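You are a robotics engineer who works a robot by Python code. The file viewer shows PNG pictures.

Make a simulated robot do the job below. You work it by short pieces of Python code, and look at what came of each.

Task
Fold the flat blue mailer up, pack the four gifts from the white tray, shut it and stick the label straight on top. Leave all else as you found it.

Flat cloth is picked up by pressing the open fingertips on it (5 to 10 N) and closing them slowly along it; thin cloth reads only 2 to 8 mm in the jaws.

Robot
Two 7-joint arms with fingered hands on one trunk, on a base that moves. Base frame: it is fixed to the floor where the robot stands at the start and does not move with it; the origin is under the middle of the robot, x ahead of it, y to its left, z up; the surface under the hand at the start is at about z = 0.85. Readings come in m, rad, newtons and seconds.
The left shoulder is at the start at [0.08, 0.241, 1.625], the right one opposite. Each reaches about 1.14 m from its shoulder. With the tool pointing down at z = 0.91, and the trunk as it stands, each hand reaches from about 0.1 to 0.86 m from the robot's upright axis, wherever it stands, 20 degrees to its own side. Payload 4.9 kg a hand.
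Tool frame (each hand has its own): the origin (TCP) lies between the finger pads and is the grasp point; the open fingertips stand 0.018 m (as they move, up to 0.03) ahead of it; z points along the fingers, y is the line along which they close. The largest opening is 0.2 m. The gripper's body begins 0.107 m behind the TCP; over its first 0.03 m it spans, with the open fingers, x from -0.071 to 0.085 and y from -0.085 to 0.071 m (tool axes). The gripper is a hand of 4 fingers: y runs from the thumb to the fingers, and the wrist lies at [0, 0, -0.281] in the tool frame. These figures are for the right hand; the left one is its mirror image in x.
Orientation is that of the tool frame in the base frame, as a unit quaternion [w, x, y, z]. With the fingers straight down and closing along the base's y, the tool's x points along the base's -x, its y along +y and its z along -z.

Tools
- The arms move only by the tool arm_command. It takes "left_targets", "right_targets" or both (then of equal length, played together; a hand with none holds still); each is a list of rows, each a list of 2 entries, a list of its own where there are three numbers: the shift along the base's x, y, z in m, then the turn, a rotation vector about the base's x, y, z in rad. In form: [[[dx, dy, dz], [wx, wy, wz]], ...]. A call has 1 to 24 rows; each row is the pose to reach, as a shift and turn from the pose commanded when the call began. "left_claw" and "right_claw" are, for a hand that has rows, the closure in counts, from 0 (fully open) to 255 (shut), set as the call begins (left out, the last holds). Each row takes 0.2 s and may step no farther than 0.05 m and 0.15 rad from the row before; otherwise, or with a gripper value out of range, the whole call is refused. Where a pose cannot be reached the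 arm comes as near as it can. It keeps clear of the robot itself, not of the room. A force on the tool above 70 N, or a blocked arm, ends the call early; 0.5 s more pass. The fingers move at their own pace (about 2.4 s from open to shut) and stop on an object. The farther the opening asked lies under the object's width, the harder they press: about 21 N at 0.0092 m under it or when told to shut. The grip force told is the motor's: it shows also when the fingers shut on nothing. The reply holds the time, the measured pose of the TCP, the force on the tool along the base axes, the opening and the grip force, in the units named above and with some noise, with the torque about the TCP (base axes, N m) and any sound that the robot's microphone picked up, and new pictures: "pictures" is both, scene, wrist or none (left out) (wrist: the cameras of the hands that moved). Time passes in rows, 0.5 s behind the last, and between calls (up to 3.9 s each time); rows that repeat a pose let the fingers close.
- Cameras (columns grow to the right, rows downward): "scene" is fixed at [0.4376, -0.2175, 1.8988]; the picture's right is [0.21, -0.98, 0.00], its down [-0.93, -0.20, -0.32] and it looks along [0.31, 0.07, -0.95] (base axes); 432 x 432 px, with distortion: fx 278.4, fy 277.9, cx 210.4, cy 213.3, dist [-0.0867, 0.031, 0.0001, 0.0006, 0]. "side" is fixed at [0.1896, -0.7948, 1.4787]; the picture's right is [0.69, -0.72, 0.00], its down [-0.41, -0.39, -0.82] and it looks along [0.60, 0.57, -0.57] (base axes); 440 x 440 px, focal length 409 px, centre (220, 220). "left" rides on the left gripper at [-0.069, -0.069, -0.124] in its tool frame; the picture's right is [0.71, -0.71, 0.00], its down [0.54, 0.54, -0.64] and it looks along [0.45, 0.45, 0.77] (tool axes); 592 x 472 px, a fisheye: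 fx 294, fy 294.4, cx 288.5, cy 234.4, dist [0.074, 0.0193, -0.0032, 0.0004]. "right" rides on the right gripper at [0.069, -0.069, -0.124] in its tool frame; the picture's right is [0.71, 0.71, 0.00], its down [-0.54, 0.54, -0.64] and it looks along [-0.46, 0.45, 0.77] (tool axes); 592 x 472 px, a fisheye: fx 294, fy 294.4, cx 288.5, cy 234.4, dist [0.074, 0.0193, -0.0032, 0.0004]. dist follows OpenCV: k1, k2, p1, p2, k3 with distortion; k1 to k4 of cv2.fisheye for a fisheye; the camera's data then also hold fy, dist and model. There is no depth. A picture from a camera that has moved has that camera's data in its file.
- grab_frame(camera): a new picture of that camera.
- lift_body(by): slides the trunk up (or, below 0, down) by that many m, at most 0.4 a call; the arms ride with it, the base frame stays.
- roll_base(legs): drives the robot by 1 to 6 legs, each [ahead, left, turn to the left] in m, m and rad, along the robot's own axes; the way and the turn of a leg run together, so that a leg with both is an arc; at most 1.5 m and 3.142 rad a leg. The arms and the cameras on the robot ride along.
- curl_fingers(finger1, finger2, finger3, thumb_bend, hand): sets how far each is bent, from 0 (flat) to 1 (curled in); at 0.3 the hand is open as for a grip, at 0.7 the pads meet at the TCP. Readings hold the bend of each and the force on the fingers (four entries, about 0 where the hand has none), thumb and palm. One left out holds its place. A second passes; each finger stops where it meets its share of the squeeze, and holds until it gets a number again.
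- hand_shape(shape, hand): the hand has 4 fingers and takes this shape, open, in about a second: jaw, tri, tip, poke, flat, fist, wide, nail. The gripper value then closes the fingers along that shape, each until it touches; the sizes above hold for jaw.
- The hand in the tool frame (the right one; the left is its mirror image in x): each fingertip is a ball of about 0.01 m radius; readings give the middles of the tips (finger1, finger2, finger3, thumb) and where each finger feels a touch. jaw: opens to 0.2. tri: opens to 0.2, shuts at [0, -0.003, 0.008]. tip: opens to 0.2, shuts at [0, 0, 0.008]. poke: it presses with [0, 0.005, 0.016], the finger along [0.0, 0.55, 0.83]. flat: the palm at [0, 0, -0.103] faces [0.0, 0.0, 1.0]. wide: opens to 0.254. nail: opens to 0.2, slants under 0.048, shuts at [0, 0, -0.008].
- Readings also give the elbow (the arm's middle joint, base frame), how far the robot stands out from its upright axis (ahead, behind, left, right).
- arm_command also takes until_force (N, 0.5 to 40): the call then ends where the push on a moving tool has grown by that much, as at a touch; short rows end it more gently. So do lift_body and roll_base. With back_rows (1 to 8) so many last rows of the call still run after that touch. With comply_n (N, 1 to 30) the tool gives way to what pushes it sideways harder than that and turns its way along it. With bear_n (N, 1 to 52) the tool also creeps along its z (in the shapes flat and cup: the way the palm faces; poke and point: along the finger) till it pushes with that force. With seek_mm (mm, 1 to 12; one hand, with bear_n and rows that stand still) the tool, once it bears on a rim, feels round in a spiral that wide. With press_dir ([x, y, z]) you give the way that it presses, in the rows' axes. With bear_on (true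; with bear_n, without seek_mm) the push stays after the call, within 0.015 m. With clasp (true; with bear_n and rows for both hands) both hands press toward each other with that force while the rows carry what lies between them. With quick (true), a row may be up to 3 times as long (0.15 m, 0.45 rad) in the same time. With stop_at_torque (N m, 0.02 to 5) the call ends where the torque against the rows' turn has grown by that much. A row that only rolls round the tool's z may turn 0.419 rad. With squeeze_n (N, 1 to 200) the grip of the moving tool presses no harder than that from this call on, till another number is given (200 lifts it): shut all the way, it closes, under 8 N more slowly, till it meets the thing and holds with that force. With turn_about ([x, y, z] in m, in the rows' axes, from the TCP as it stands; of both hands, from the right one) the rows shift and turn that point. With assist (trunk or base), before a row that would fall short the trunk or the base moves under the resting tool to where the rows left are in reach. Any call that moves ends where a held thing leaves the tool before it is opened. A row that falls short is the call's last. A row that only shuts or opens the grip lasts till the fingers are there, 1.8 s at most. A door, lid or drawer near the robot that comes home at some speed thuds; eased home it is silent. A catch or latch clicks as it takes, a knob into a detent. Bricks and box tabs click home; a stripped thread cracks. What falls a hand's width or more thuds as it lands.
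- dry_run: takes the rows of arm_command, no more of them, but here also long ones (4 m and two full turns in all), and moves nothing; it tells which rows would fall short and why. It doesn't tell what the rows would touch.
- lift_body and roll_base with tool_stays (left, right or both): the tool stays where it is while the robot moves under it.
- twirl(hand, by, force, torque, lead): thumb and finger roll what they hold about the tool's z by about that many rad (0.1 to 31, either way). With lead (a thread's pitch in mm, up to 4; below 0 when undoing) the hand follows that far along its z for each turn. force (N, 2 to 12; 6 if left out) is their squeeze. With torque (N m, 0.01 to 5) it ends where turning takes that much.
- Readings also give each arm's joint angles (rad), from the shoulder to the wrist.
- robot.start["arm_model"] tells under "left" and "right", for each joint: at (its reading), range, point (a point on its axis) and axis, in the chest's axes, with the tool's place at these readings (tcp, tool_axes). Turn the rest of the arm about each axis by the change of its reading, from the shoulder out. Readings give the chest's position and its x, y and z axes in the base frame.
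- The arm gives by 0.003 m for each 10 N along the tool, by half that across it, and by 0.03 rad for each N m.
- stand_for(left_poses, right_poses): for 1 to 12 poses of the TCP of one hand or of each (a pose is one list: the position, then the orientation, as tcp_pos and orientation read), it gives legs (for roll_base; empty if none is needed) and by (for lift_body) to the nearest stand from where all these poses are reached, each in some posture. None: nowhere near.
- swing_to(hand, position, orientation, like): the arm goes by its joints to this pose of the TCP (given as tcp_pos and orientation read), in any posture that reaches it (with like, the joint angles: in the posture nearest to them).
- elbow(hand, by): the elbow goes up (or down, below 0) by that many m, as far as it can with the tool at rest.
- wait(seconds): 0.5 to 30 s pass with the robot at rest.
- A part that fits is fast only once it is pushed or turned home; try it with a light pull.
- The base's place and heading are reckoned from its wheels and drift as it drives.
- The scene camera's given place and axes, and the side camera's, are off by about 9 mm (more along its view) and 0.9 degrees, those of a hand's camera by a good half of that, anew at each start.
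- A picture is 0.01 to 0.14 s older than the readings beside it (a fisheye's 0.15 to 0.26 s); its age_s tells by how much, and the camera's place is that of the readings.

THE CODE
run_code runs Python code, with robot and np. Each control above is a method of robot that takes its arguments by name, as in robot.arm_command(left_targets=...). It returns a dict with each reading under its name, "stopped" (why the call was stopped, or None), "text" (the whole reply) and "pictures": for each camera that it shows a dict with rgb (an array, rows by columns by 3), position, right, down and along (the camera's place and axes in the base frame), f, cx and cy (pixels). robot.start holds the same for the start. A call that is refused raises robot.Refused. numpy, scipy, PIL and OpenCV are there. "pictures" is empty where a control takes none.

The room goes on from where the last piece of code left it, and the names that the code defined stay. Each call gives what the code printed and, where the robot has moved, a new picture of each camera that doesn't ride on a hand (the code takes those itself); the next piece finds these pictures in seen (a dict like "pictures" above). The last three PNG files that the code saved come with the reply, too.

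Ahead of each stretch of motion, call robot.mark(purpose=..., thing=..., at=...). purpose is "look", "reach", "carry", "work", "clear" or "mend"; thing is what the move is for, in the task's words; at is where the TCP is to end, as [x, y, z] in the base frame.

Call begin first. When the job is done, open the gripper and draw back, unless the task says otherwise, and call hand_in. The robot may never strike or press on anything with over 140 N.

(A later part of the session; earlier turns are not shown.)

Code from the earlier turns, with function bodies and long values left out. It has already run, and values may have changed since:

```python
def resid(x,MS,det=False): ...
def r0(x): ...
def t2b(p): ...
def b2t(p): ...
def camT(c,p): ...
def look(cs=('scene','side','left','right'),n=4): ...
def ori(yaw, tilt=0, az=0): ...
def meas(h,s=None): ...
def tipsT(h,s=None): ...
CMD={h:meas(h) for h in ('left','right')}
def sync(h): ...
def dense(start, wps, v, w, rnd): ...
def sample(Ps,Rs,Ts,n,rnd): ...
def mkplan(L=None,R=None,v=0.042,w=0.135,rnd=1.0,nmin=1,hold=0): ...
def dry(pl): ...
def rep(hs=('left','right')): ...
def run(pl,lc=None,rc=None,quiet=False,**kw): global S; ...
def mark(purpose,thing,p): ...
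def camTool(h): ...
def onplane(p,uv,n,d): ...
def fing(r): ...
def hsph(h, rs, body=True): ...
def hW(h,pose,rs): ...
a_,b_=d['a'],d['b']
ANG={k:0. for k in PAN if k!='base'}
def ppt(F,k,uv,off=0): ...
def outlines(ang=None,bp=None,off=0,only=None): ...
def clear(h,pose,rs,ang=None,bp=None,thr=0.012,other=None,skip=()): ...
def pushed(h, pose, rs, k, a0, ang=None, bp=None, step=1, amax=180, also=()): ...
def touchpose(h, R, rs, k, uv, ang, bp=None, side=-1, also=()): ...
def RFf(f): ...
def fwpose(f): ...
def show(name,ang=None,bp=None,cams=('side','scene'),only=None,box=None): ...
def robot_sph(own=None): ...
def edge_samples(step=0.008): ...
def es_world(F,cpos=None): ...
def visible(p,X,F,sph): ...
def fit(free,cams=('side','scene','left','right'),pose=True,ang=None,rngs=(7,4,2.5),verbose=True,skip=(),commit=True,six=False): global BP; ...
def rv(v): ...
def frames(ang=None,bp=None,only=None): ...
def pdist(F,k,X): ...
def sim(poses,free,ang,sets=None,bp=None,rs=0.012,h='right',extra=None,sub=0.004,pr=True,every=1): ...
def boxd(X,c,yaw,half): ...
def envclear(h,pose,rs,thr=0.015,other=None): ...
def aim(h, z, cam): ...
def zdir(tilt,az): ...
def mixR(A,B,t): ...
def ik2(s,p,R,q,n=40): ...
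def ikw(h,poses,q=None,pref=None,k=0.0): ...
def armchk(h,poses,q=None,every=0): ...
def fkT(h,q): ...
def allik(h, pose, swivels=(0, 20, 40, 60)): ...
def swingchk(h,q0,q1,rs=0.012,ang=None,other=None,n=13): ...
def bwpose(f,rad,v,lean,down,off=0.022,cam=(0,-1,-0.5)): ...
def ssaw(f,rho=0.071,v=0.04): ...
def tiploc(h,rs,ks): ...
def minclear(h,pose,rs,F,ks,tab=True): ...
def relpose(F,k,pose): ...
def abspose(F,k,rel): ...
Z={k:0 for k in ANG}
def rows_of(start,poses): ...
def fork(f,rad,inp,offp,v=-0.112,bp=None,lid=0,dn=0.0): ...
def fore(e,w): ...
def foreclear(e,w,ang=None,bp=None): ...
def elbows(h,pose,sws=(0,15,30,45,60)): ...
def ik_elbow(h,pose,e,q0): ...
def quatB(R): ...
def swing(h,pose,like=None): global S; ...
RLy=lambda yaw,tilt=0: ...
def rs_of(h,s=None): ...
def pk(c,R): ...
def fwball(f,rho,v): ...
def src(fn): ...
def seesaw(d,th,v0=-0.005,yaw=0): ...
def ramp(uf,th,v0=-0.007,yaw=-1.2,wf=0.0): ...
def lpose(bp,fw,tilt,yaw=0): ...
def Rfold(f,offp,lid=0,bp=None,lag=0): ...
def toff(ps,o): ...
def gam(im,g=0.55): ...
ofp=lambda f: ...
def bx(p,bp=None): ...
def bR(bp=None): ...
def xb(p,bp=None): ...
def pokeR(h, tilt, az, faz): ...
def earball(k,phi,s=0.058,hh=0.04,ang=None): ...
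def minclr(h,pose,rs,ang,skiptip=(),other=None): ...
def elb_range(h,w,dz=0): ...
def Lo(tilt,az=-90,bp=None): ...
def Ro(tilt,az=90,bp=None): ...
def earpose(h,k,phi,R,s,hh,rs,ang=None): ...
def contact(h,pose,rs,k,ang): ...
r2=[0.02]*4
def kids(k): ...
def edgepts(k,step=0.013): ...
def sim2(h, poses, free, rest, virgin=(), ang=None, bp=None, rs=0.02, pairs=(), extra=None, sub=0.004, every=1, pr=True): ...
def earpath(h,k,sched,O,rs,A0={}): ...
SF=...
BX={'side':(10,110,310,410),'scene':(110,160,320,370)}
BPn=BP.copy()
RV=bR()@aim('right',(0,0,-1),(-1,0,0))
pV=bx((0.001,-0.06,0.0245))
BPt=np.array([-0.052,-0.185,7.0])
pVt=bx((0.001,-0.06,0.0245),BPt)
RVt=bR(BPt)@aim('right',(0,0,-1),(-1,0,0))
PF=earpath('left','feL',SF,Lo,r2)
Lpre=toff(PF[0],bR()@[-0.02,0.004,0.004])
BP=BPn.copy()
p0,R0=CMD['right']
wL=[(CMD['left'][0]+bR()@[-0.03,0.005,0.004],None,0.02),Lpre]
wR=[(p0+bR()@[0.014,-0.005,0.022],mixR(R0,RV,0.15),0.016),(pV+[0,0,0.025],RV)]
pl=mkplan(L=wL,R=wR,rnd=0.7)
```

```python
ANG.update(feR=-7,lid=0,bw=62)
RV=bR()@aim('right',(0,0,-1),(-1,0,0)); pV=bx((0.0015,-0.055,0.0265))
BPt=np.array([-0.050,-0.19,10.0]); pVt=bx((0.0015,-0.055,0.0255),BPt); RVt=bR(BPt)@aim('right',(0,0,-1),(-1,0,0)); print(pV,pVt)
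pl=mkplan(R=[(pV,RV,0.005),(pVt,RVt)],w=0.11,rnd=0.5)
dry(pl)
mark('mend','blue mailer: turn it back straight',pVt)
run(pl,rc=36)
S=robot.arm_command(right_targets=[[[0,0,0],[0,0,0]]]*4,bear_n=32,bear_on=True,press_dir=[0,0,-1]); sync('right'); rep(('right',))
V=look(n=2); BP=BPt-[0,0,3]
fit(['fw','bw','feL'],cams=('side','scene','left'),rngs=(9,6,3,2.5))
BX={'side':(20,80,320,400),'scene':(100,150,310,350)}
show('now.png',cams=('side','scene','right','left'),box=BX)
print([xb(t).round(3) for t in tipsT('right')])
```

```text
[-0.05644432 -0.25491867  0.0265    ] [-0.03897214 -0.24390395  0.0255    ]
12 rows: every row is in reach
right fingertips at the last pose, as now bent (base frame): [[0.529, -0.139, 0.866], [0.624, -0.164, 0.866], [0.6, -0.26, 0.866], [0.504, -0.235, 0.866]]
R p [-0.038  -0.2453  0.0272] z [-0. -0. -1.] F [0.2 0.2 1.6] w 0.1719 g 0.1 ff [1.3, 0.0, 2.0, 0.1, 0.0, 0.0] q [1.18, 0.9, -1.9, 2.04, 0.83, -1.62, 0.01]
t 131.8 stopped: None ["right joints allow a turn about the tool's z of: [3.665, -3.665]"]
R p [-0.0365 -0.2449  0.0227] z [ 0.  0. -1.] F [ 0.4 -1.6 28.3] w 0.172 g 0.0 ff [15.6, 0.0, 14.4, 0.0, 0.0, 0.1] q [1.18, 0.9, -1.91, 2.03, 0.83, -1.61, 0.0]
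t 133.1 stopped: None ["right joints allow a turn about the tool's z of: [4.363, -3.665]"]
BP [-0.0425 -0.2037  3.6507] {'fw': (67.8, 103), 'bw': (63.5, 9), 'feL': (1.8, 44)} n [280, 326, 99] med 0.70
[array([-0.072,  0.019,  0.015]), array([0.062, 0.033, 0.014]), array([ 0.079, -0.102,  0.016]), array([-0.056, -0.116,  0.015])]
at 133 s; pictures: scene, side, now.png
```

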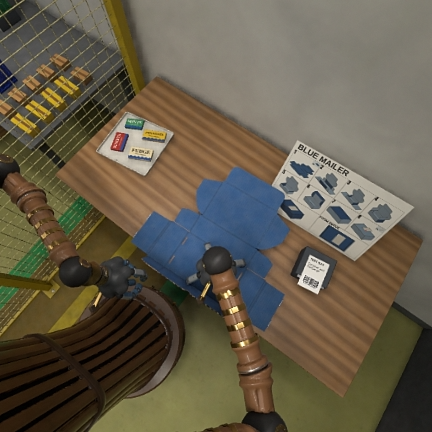

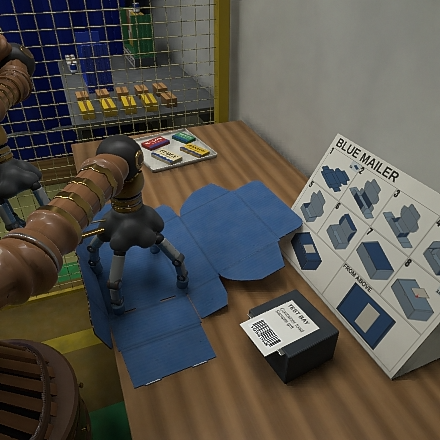

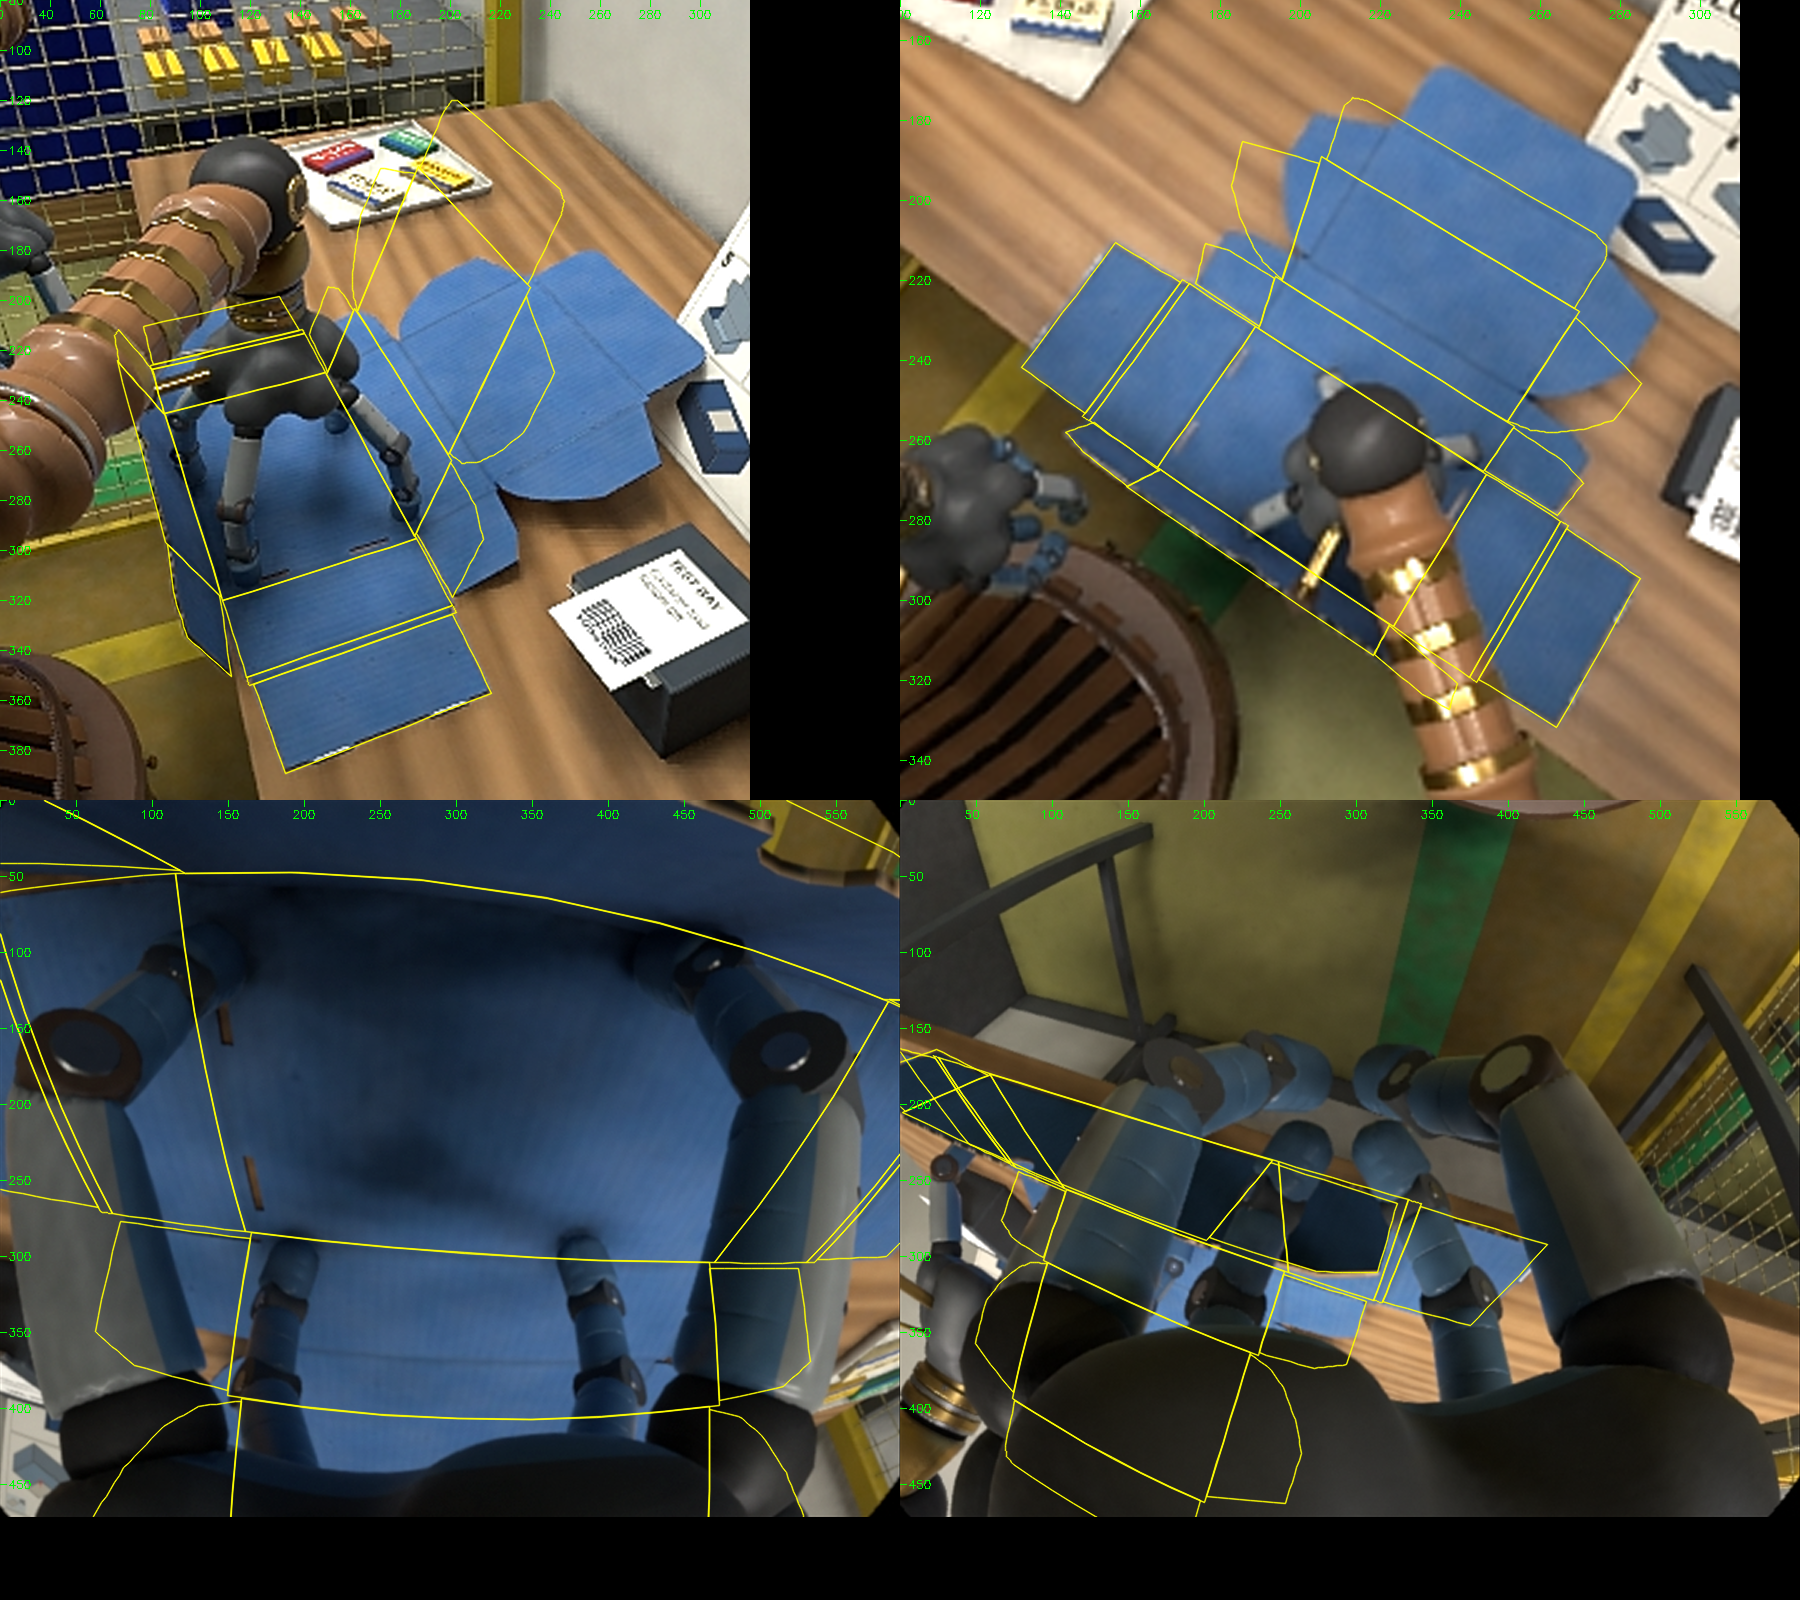

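```python
ANG.update(bw=30,lid=0)
fit(['fw','bw','lid'],cams=('side','scene'),rngs=(12,8,5,3))
pl=mkplan(R=[(CMD['right'][0]+[0,0,0.012],None,0.006),(CMD['right'][0]+[0,0,0.04],None,0.015)])
mark('mend','blue mailer: lift off the walls',pl['right'][-1][0])
run(pl,rc=191); sync('right')
V=look(n=2); ANG.update(bw=48,fw=79)
fit(['fw','bw','lid'],cams=('side','scene','left'),rngs=(14,9,6,3,2.5))
show('now.png',cams=('side','scene'),box=BX)
```

```text
BP [-0.0427 -0.2032  3.7127] {'fw': (67.4, 76), 'bw': (17.1, 9), 'lid': (-1.7, 57)} n [409, 464] med 0.47
R p [-0.0359 -0.2447  0.0499] z [-0.  0. -1.] F [-0.7  0.3  0.2] w 0.1091 g 0.0 ff [0.1, 0.0, 0.1, 0.0, 0.0, 0.0] q [1.17, 0.92, -1.86, 2.08, 0.87, -1.66, 0.02]
t 134.4 stopped: None ["right joints allow a turn about the tool's z of: [3.316, -3.665]"]
BP [-0.0423 -0.203   3.6215] {'fw': (67.8, 120), 'bw': (14.7, 17), 'lid': (20.6, 56)} n [361, 445, 107] med 0.81
at 135 s; pictures: scene, side, now.png
```

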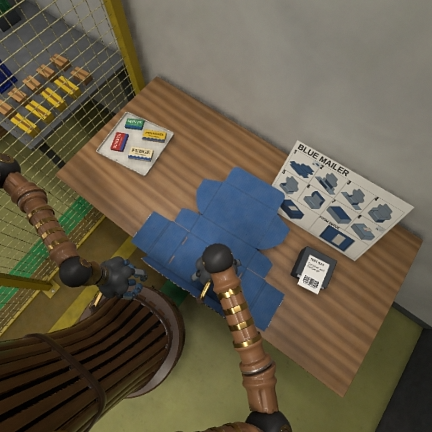

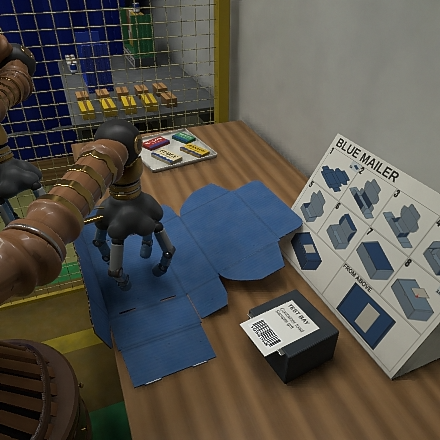

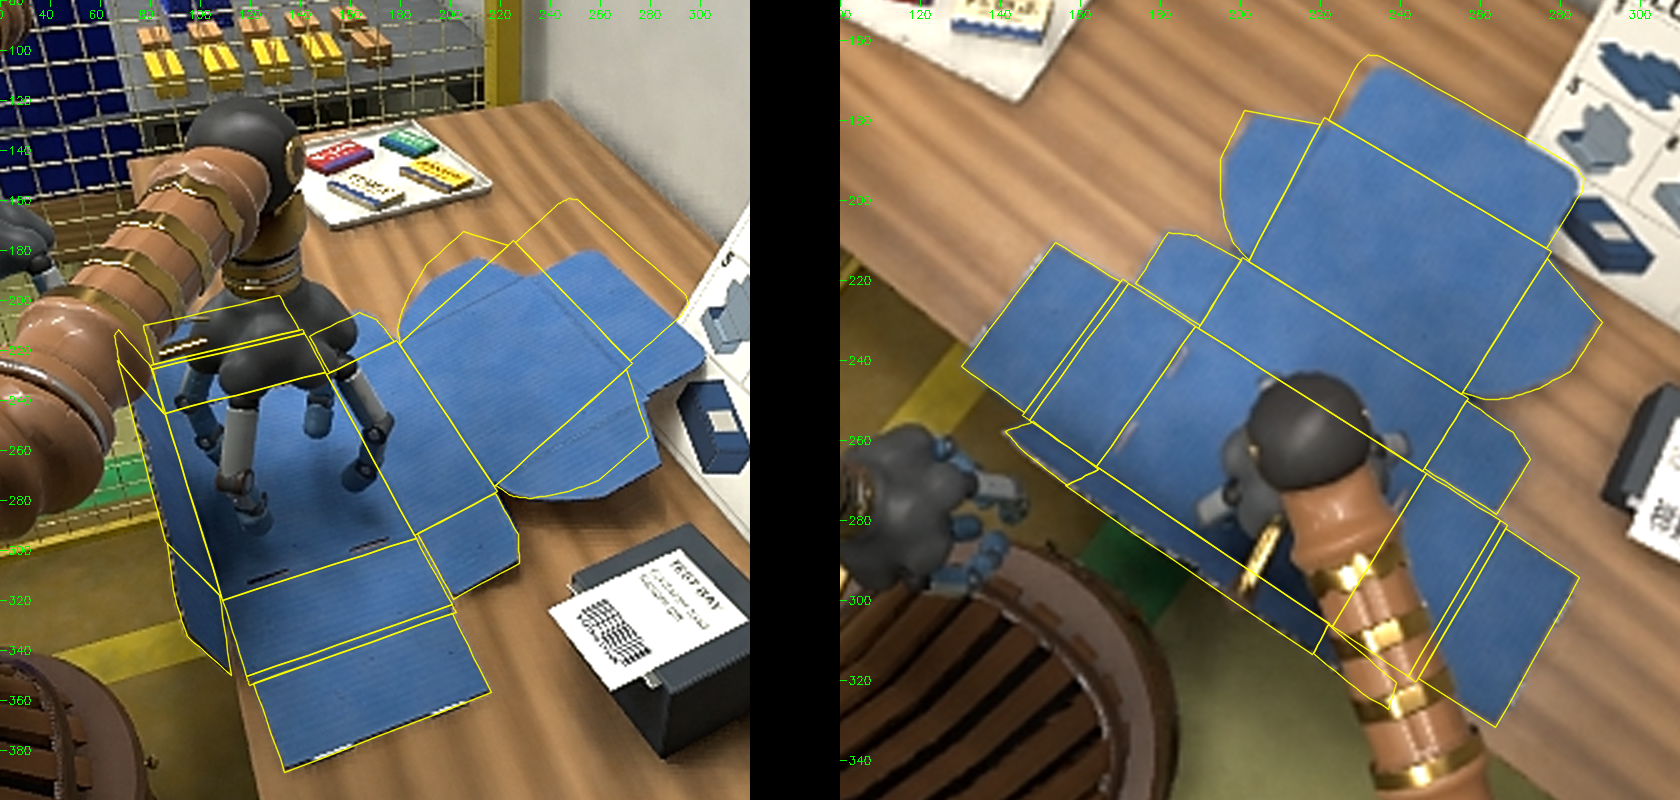

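```python
ANG.update(bw=16,lid=-1,tk=-1,feL=0)
fit(['fw','bw','lid','tk','feL','lfL','lfR'],cams=('side','scene'),rngs=(5,3,2.5))
F=frames(); print('tuck corner',ppt(F,'tk',(0.398,-0.105)).round(3),'board u there',0.303+ppt(F,'tk',(0.398,-0.105))[2]*0.146/0.264)
print([ppt(F,'lid',(uu,0.11)).round(3) for uu in (0.187,0.24,0.27,0.30)])
def forkH(h,f,rad,inp,offp,v=0.108,bp=None,lid=0,dn=0.0):
    sg=1 if h=='right' else -1
    Ff=frames({**Z,'bw':f,'lid':lid},BP if bp is None else bp); i,o=np.radians([inp,offp])
    Q=aim(h,(np.sin(i)*np.cos(o),sg*np.cos(i)*np.cos(o),-np.sin(o)),(0,0,1))
    return abspose(Ff,'lid',(np.array([b_+rad,-sg*v,dn])-0.008*Q[:,2],Q))
th=ANG['bw']
for rad in (0.17,0.19,0.2):
  for inp,offp,v in ((-5,17,0.135),(-5,20,0.15),(-10,15,0.135)):
    ps=forkH('left',th,rad,inp,offp,v=v,lid=ANG['lid'],dn=0.002); print(rad,inp,offp,v,ps[0].round(3),clear('left',ps,[0.035]*4),envclear('left',ps,[0.035]*4))
pre=forkH('left',th,0.19,-5,20,v=0.225,lid=ANG['lid'],dn=0.002)
pl=mkplan(L=[(bx((-0.14,0.27,0.07)),mixR(CMD['left'][1],pre[1],0.2)),(bx((0.1,0.29,0.08)),mixR(CMD['left'][1],pre[1],0.7)),pre,forkH('left',th,0.19,-5,20,v=0.15)]+[forkH('left',f,np.interp(f,[16,50],[0.19,0.105]),-11,np.interp(f,[16,37,90,125,149],[18,13,0,-10,-21])) for f in (30,50,70,90,110,130,148)])
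o=armchk('left',pl['left'],every=3); dry(pl)
```

```text
BP [-0.0425 -0.2027  3.6824] {'fw': (67.7, 91), 'bw': (17.0, 17), 'lid': (-0.5, 55), 'tk': (-4.2, 111), 'feL': (1.4, 39), 'lfL': (-2.2, 88), 'lfR': (-1.8, 67)} n [440, 450] med 0.44
tuck corner [ 0.35  -0.283  0.087] board u there 0.35091369388054183
[array([ 0.133, -0.081,  0.032]), array([ 0.183, -0.078,  0.047]), array([ 0.212, -0.076,  0.056]), array([ 0.241, -0.074,  0.064])]
0.17 -5 17 0.135 [ 0.192 -0.045  0.055] {'lfL': (7, 'f3 tip'), 'table': (-3, 'f3 prox')} {'table': (-3, 'f3 prox')}
0.17 -5 20 0.15 [ 0.191 -0.03   0.055] {'lfL': (6, 'f3 tip'), 'table': (1, 'f3 prox')} {'table': (1, 'f3 prox')}
0.17 -10 15 0.135 [ 0.193 -0.045  0.055] {'lfL': (7, 'f3 tip'), 'table': (-3, 'f3 prox')} {'table': (-3, 'f3 prox')}
0.19 -5 17 0.135 [ 0.211 -0.043  0.061] {'lfL': (7, 'f3 tip'), 'table': (3, 'f3 prox')} {'table': (3, 'f3 prox')}
0.19 -5 20 0.15 [ 0.21  -0.029  0.061] {'lfL': (6, 'f3 tip'), 'table': (6, 'f3 prox')} {'table': (6, 'f3 prox')}
0.19 -10 15 0.135 [ 0.212 -0.043  0.06 ] {'lfL': (7, 'f3 tip'), 'table': (2, 'f3 prox')} {'table': (2, 'f3 prox')}
0.2 -5 17 0.135 [ 0.221 -0.043  0.063] {'lfL': (7, 'f3 tip'), 'table': (6, 'f3 prox')} {'table': (6, 'f3 prox')}
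0.2 -5 20 0.15 [ 0.22  -0.028  0.064] {'lfL': (6, 'f3 tip'), 'table': (9, 'f3 prox')} {'table': (9, 'f3 prox')}
0.2 -10 15 0.135 [ 0.221 -0.043  0.063] {'lfL': (7, 'f3 tip'), 'table': (5, 'f3 prox')} {'table': (5, 'f3 prox')}
left forearm-trunk 0.316 ik err 0.0001 last q [ 1.26  0.63 -2.    1.79  1.64 -0.82 -1.45] elbow [-0.37  0.44  0.23] max|v| 0.58 min elbow w 0.22
   [ 0.97  1.06 -2.35  2.43  0.46 -1.22  1.17] [-0.25  0.51  0.36] [-0.26  0.1   0.32] 0.0
   [ 1.14  1.28 -2.25  2.26  1.02 -0.73  0.96] [-0.28  0.58  0.45] [-0.15  0.22  0.31] 0.0
   [ 1.12  1.23 -2.1   1.88  1.82 -0.67  0.46] [-0.27  0.57  0.43] [-0.02  0.29  0.27] 0.0001
   [ 0.98  1.03 -1.85  1.44  2.17 -0.88  0.3 ] [-0.24  0.51  0.36] [0.1  0.32 0.22] 0.0
   [ 0.67  0.92 -1.61  0.98  2.39 -1.    0.25] [-0.18  0.41  0.33] [0.18 0.29 0.16] 0.0001
   [ 0.62  0.88 -1.59  1.08  2.35 -0.91  0.14] [-0.18  0.38  0.32] [0.16 0.21 0.17] 0.0
   [ 0.82  0.76 -1.67  1.36  2.2  -0.82 -0.16] [-0.25  0.41  0.28] [0.09 0.19 0.16] 0.0
   [ 0.97  0.67 -1.71  1.5   2.09 -0.84 -0.49] [-0.3   0.42  0.25] [0.04 0.19 0.16] 0.0
   [ 1.1   0.61 -1.77  1.6   1.99 -0.87 -0.83] [-0.33  0.42  0.23] [0.01 0.19 0.16] 0.0
   [ 1.2   0.59 -1.86  1.68  1.88 -0.89 -1.15] [-0.36  0.42  0.22] [-0.02  0.19  0.16] 0.0
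   [ 1.26  0.61 -1.97  1.76  1.71 -0.85 -1.39] [-0.37  0.43  0.23] [-0.05  0.18  0.17] 0.0
32 rows: every row is in reach
left fingertips at the last pose, as now bent (base frame): [[0.591, -0.048, 0.902], [0.602, -0.064, 0.923], [0.625, -0.065, 0.908], [0.615, -0.052, 0.888]]
at 135 s; pictures: scene, side
```

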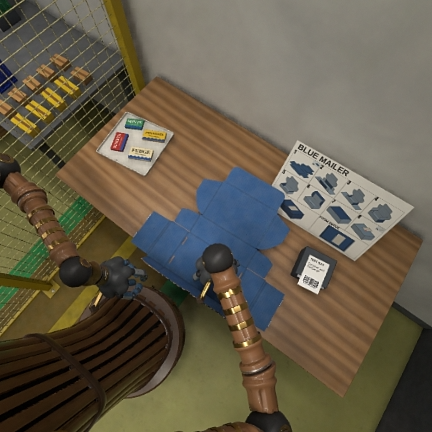

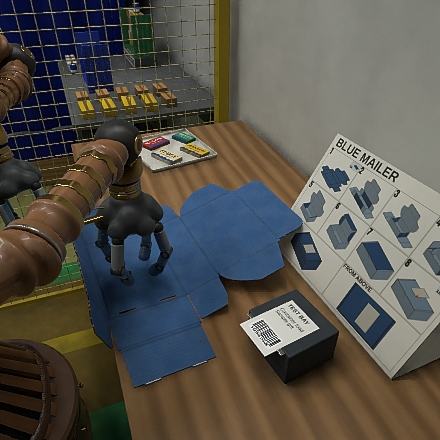

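```python
ANG.update(tk=-1,lfL=0,lfR=0,feL=0)
RV=bR()@aim('right',(0,0,-1),(-1,0,0)); pV=bx((-0.001,-0.055,0.027))
print(clear('right',(pV-[0,0,0.003],RV),[0.08]*4,{'bw':90,'fw':90}))
th=17; r45=[0.045]*4
ins=forkH('left',th,0.195,-8,21,v=0.15,lid=-0.5,dn=0.008); pre=forkH('left',th,0.195,-8,21,v=0.225,lid=-0.5,dn=0.008)
print(ins[0],clear('left',ins,r45),envclear('left',ins,r45),envclear('left',pre,r45))
R0=CMD['left'][1]
wL=[(bx((-0.15,0.245,0.05)),mixR(R0,pre[1],0.03)),(bx((-0.04,0.265,0.05)),mixR(R0,pre[1],0.22)),(bx((0.12,0.26,0.07)),mixR(R0,pre[1],0.62)),(pre[0]+[0,0.005,0.002],pre[1]),(ins[0],ins[1],0.025)]
wR=[(pV+[0,0,0.012],RV),(pV,RV,0.003)]
pl=mkplan(L=wL,R=wR,rnd=0.7)
for i,a in enumerate(pl['left']):
    r=min(0.045,0.02+0.008*(i+2)); print(xb(a[0]).round(3),clear('left',a,[r]*4,thr=0.01),envclear('left',a,[r]*4,thr=0.012))
armchk('left',pl['left']); dry(pl)
```

```text
{'base': (1, 'f1 tip'), 'fw': (6, 'f1 prox'), 'bw': (8, 'f3 prox'), 'lid': (8, 'f3 prox'), 'feR': (9, 'th prox'), 'beR': (11, 'f3 prox'), 'lfR': (9, 'f3 prox'), 'soR': (11, 'th tip'), 'table': (4, 'f1 tip')}
[ 0.21340226 -0.02846246  0.06827246] {'lfL': (8, 'f3 tip')} {'table': (13, 'f3 prox')} {'table': (13, 'f3 prox')}
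[-0.161  0.218  0.048] {'feL': (7, 'f2 tip')} {}
[-0.137  0.244  0.05 ] {'feL': (-1, 'f2 tip')} {}
[-0.099  0.254  0.05 ] {'feL': (8, 'f1 tip')} {}
[-0.059  0.261  0.05 ] {} {}
[-0.023  0.264  0.052] {} {}
[0.011 0.263 0.056] {} {}
[0.045 0.262 0.061] {} {}
[0.079 0.261 0.065] {} {}
[0.113 0.26  0.069] {} {}
[0.146 0.256 0.07 ] {} {}
[0.179 0.251 0.07 ] {} {}
[0.212 0.246 0.07 ] {} {}
[0.245 0.241 0.07 ] {} {}
[0.264 0.228 0.07 ] {} {}
[0.267 0.206 0.069] {} {}
[0.267 0.181 0.069] {'lfL': (8, 'f3 tip')} {}
[0.267 0.157 0.068] {'lfL': (8, 'f3 tip')} {}
left forearm-trunk 0.301 ik err 0.0001 last q [ 0.54  0.93 -1.55  0.92  2.35 -1.    0.29] elbow [-0.15  0.37  0.34] max|v| 0.55 min elbow w 0.34
17 rows: every row is in reach
left fingertips at the last pose, as now bent (base frame): [[0.885, -0.124, 0.929], [0.897, -0.119, 0.904], [0.874, -0.105, 0.897], [0.862, -0.111, 0.921]]
right fingertips at the last pose, as now bent (base frame): [[0.541, -0.176, 0.87], [0.589, -0.195, 0.87], [0.571, -0.243, 0.87], [0.521, -0.226, 0.87]]
at 135 s; pictures: scene, side
```

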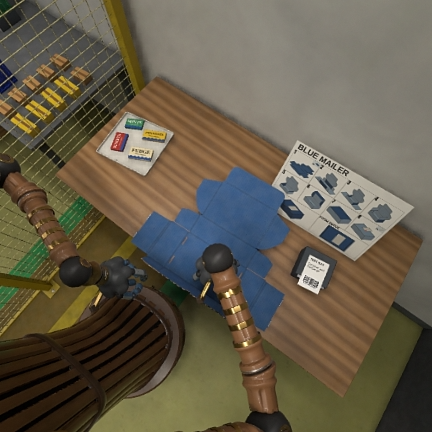

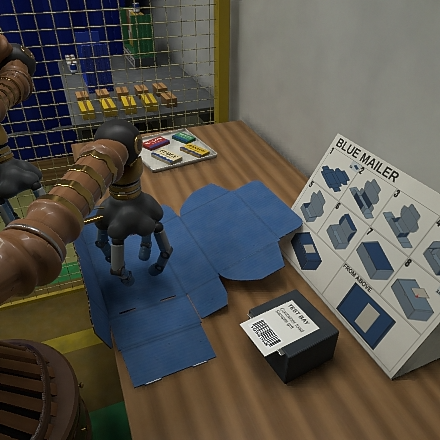

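```python
ins=forkH('left',th,0.195,-8,21,v=0.15,lid=-0.5,dn=0.005); pre=forkH('left',th,0.195,-8,21,v=0.225,lid=-0.5,dn=0.005)
wL=[(bx((-0.165,0.258,0.045)),mixR(R0,pre[1],0.03)),(bx((-0.05,0.275,0.047)),mixR(R0,pre[1],0.22)),(bx((0.12,0.26,0.068)),mixR(R0,pre[1],0.62)),(pre[0]+[0,0.005,0.002],pre[1]),(ins[0],ins[1],0.025)]
pl=mkplan(L=wL,R=wR,rnd=0.7)
print([clear('left',a,[min(0.045,0.02+0.008*(i+2))]*4,thr=0.008) for i,a in enumerate(pl['left'])]); armchk('left',pl['left'])
mark('mend','blue mailer: take the lid to raise the back wall again',ins[0])
run(pl,lc=166,rc=77)
S=robot.arm_command(right_targets=[[[0,0,0],[0,0,0]]]*3,bear_n=34,bear_on=True,press_dir=[0,0,-1]); sync('right'); rep(('right',))
V=look(n=2)
fit(['fw','bw','lid'],cams=('side','scene'),rngs=(5,3,2.5))
BX={'side':(20,80,320,400),'scene':(100,150,310,350)}
show('now.png',cams=('side','scene','left'),box=BX)
print([xb(t).round(3) for t in tipsT('right')], clear('left',meas('left'),rs_of('left'),thr=0.025))
```

```text
[{}, {}, {}, {}, {}, {}, {}, {}, {}, {}, {}, {}, {}, {}, {}, {}, {}]
left forearm-trunk 0.293 ik err 0.0002 last q [ 0.53  0.94 -1.57  0.9   2.39 -0.99  0.27] elbow [-0.15  0.36  0.34] max|v| 0.56 min elbow w 0.34
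L p [ 0.2143 -0.032   0.0666] z [ 0.04 -0.92 -0.39] F [0.3 0.7 1.2] w 0.0693 g 0.1 ff [0.1, 0.0, 0.1, 0.0, 0.0, 0.1] q [0.56, 0.94, -1.58, 0.96, 2.36, -0.96, 0.31]
R p [-0.0422 -0.2586  0.0284] z [-0. -0. -1.] F [ 0.7  0.1 -0.7] w 0.1393 g 0.1 ff [0.0, 0.1, 0.0, 0.1, 0.0, 0.0] q [1.23, 0.88, -1.9, 2.06, 0.82, -1.64, 0.09]
t 139.2 stopped: None ["left joints allow a turn about the tool's z of: [3.316, -2.793]", "right joints allow a turn about the tool's z of: [3.491, -3.665]"]
R p [-0.0407 -0.2583  0.0234] z [ 0.01  0.   -1.  ] F [-2.4 -1.9 26.6] w 0.1379 g 0.1 ff [7.6, 6.8, 7.5, 0.0, 4.6, 0.1] q [1.24, 0.88, -1.91, 2.04, 0.81, -1.62, 0.08]
t 140.3 stopped: None ["right joints allow a turn about the tool's z of: [3.665, -3.665]"]
BP [-0.0426 -0.2032  3.6816] {'fw': (67.2, 83), 'bw': (17.8, 13), 'lid': (-1.1, 55)} n [414, 450] med 0.61
[array([-0.058, -0.   ,  0.017]), array([0.055, 0.   , 0.017]), array([ 0.055, -0.111,  0.015]), array([-0.058, -0.111,  0.015])] {'lid': (23, 'f1 tip'), 'lfL': (11, 'f3 tip'), 'table': (11, 'f3 prox')}
at 140 s; pictures: scene, side, now.png
```

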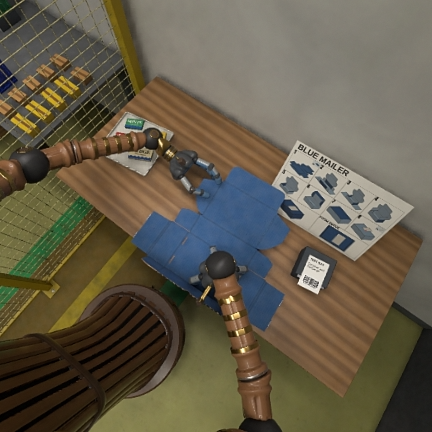

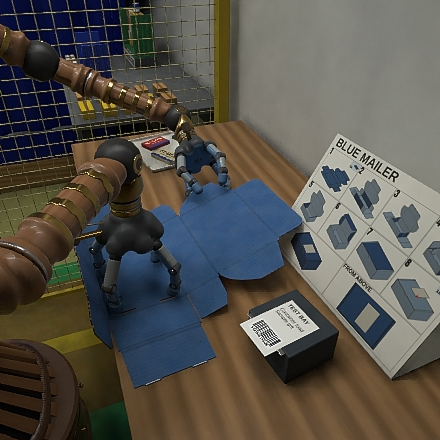

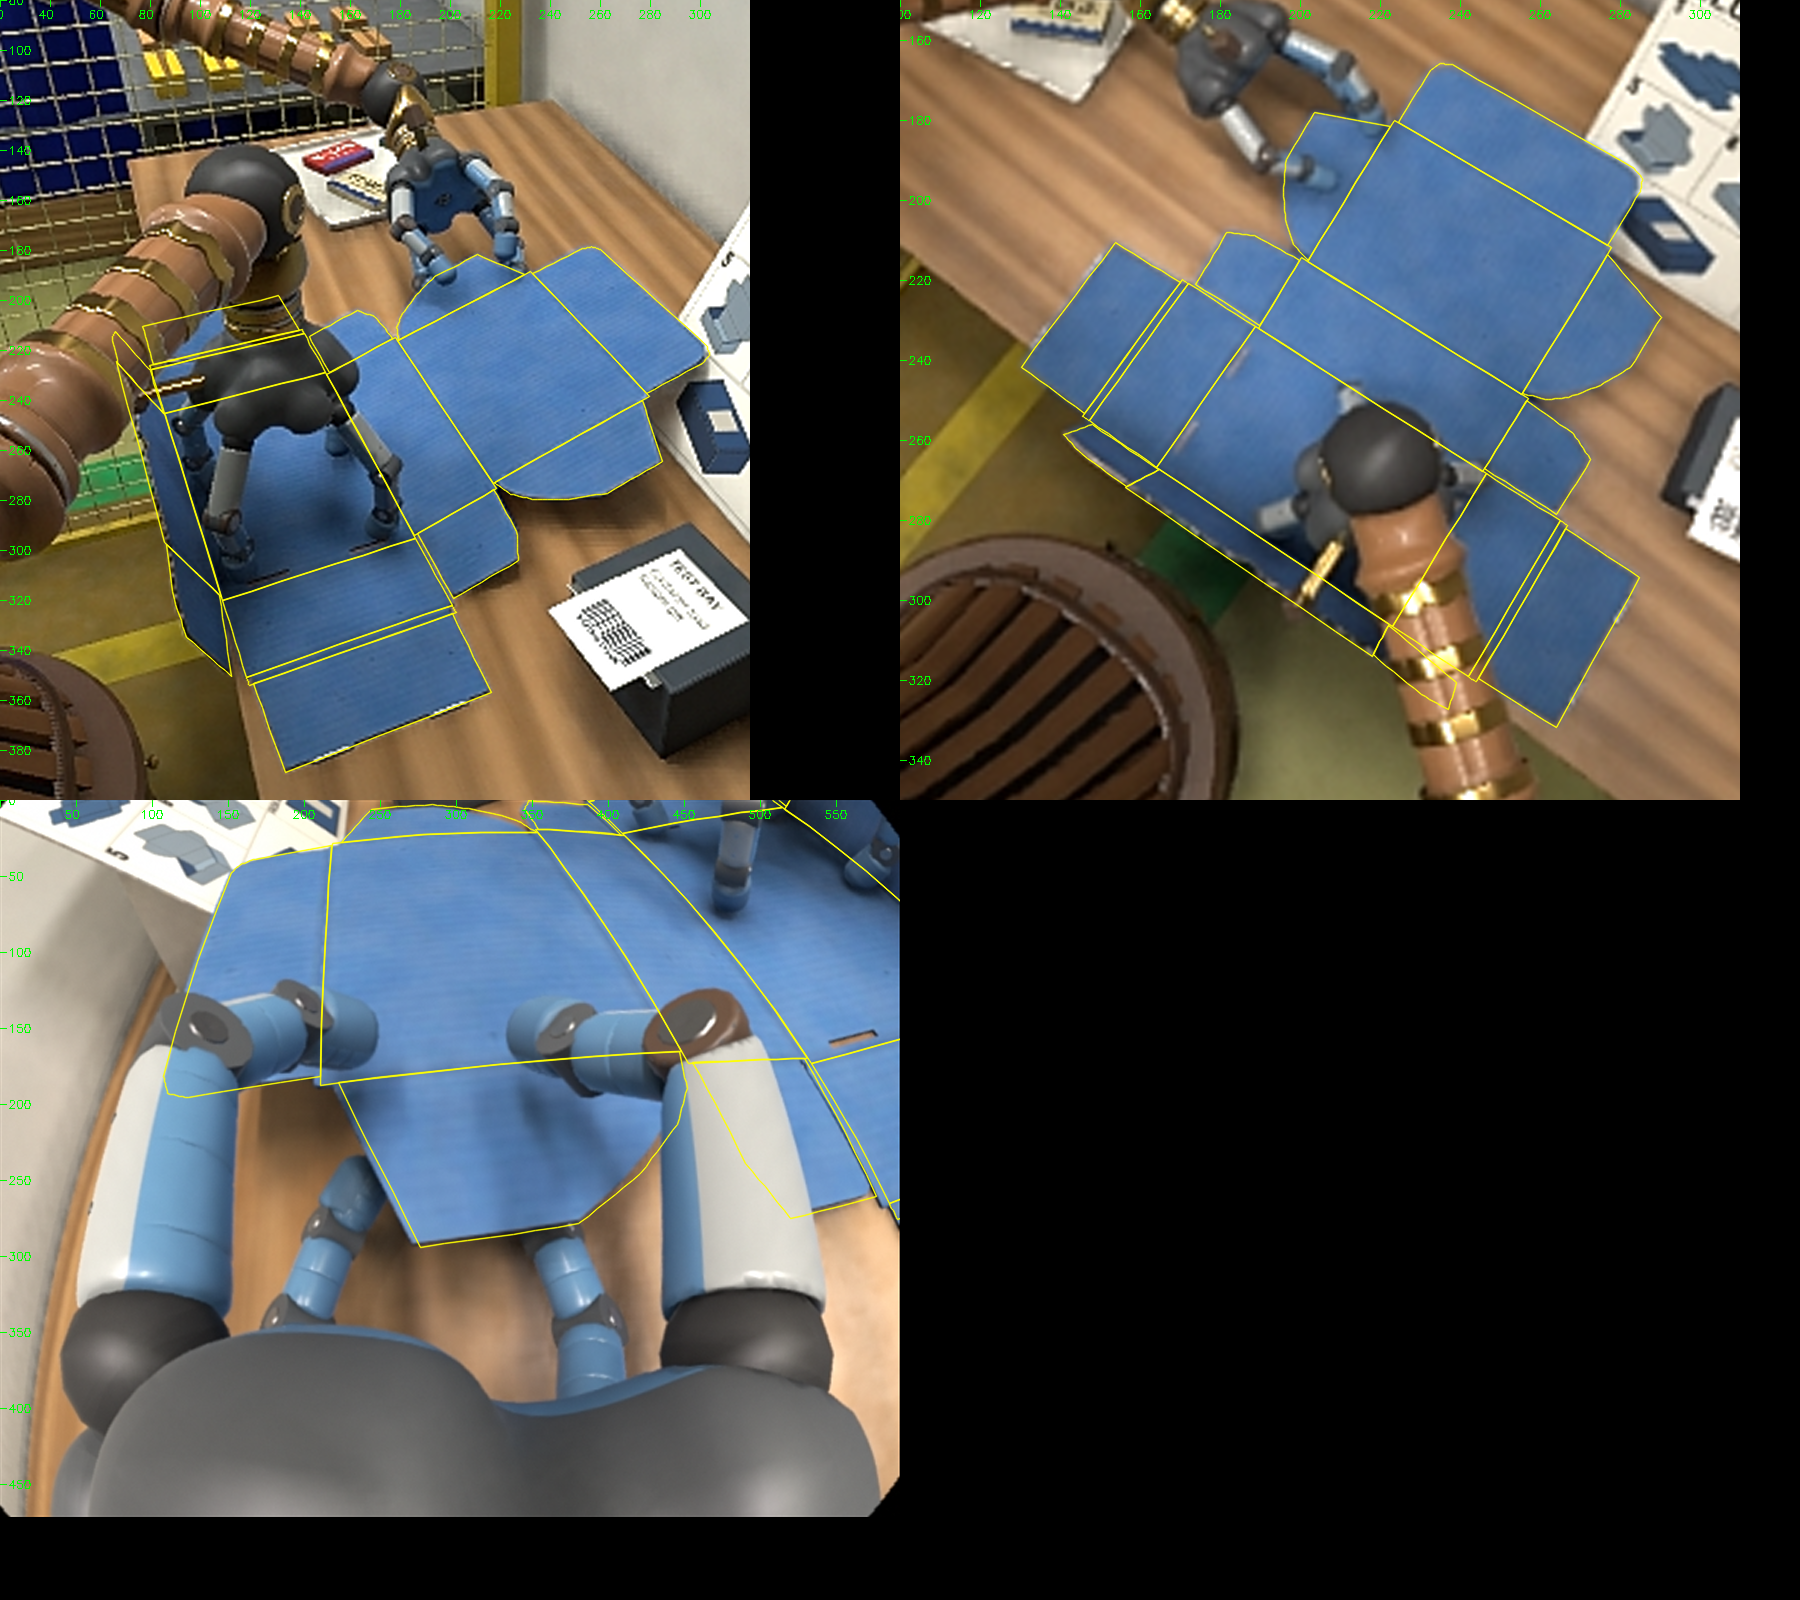

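```python
def lf(f,dn=0.017): return forkH('left',f,np.interp(f,[17,45],[0.19,0.165]),np.interp(f,[17,90],[-8,-14]),np.interp(f,[17,50,90],[20,12,2]),v=0.145,dn=dn)
Lr=[lf(f) for f in (20,27,35,43,51,59,67,75,82,87,87,80,72,65,59)]
oR=hW('right',meas('right'),rs_of('right'))
print([clear('left',a,r45,{'bw':f},thr=0.004,other=oR) for a,f in zip(Lr[::3],(20,43,67,87,72))],clear('right',meas('right'),rs_of('right'),{'bw':88},skip=('base',)))
armchk('left',Lr)
mark('mend','blue mailer: raise the back wall again',Lr[-1][0])
run({'left':Lr}); rep(('right',))
V=look(n=2); ANG.update(bw=62)
fit(['fw','bw','lid'],cams=('side','scene','left'),rngs=(9,5,3,2.5))
show('now.png',cams=('side','scene','left'),box=BX)
```

```text
[{'lfL': (-3, 'f2 tip')}, {'lfL': (-2, 'f2 tip')}, {'lfL': (-1, 'f2 tip')}, {'lfL': (-1, 'f2 tip')}, {'lfL': (-1, 'f2 tip')}] {'bw': (11, 'f2 prox'), 'lid': (12, 'f2 prox'), 'soR': (10, 'f3 tip'), 'table': (3, 'th tip')}
left forearm-trunk 0.529 ik err 0.0002 last q [ 0.97  0.8  -1.68  1.56  2.09 -0.81 -0.14] elbow [-0.27  0.45  0.29] max|v| 0.47 min elbow w 0.27
L p [ 0.1017 -0.0423  0.1544] z [ 0.11 -0.96 -0.26] F [-0.3  0.2 -0.1] w 0.0698 g 0.0 ff [0.0, 0.1, 0.1, 0.0, 0.0, 0.1] q [0.98, 0.81, -1.69, 1.58, 2.09, -0.8, -0.12]
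t 144.1 stopped: None ["left joints allow a turn about the tool's z of: [2.967, -3.491]"]
R p [-0.042  -0.2602  0.0239] z [ 0.  0. -1.] F [-4.  -3.3 35.1] w 0.1398 g 0.0 ff [18.1, 1.1, 16.5, 0.0, 0.0, 0.0] q [1.23, 0.88, -1.91, 2.04, 0.82, -1.63, 0.07]
t 144.1 stopped: None ["left joints allow a turn about the tool's z of: [2.967, -3.491]"]
BP [-0.0425 -0.2033  3.7162] {'fw': (67.2, 86), 'bw': (56.8, 35), 'lid': (2.2, 53)} n [421, 437, 169] med 0.78
at 144 s; pictures: scene, side, now.png
```

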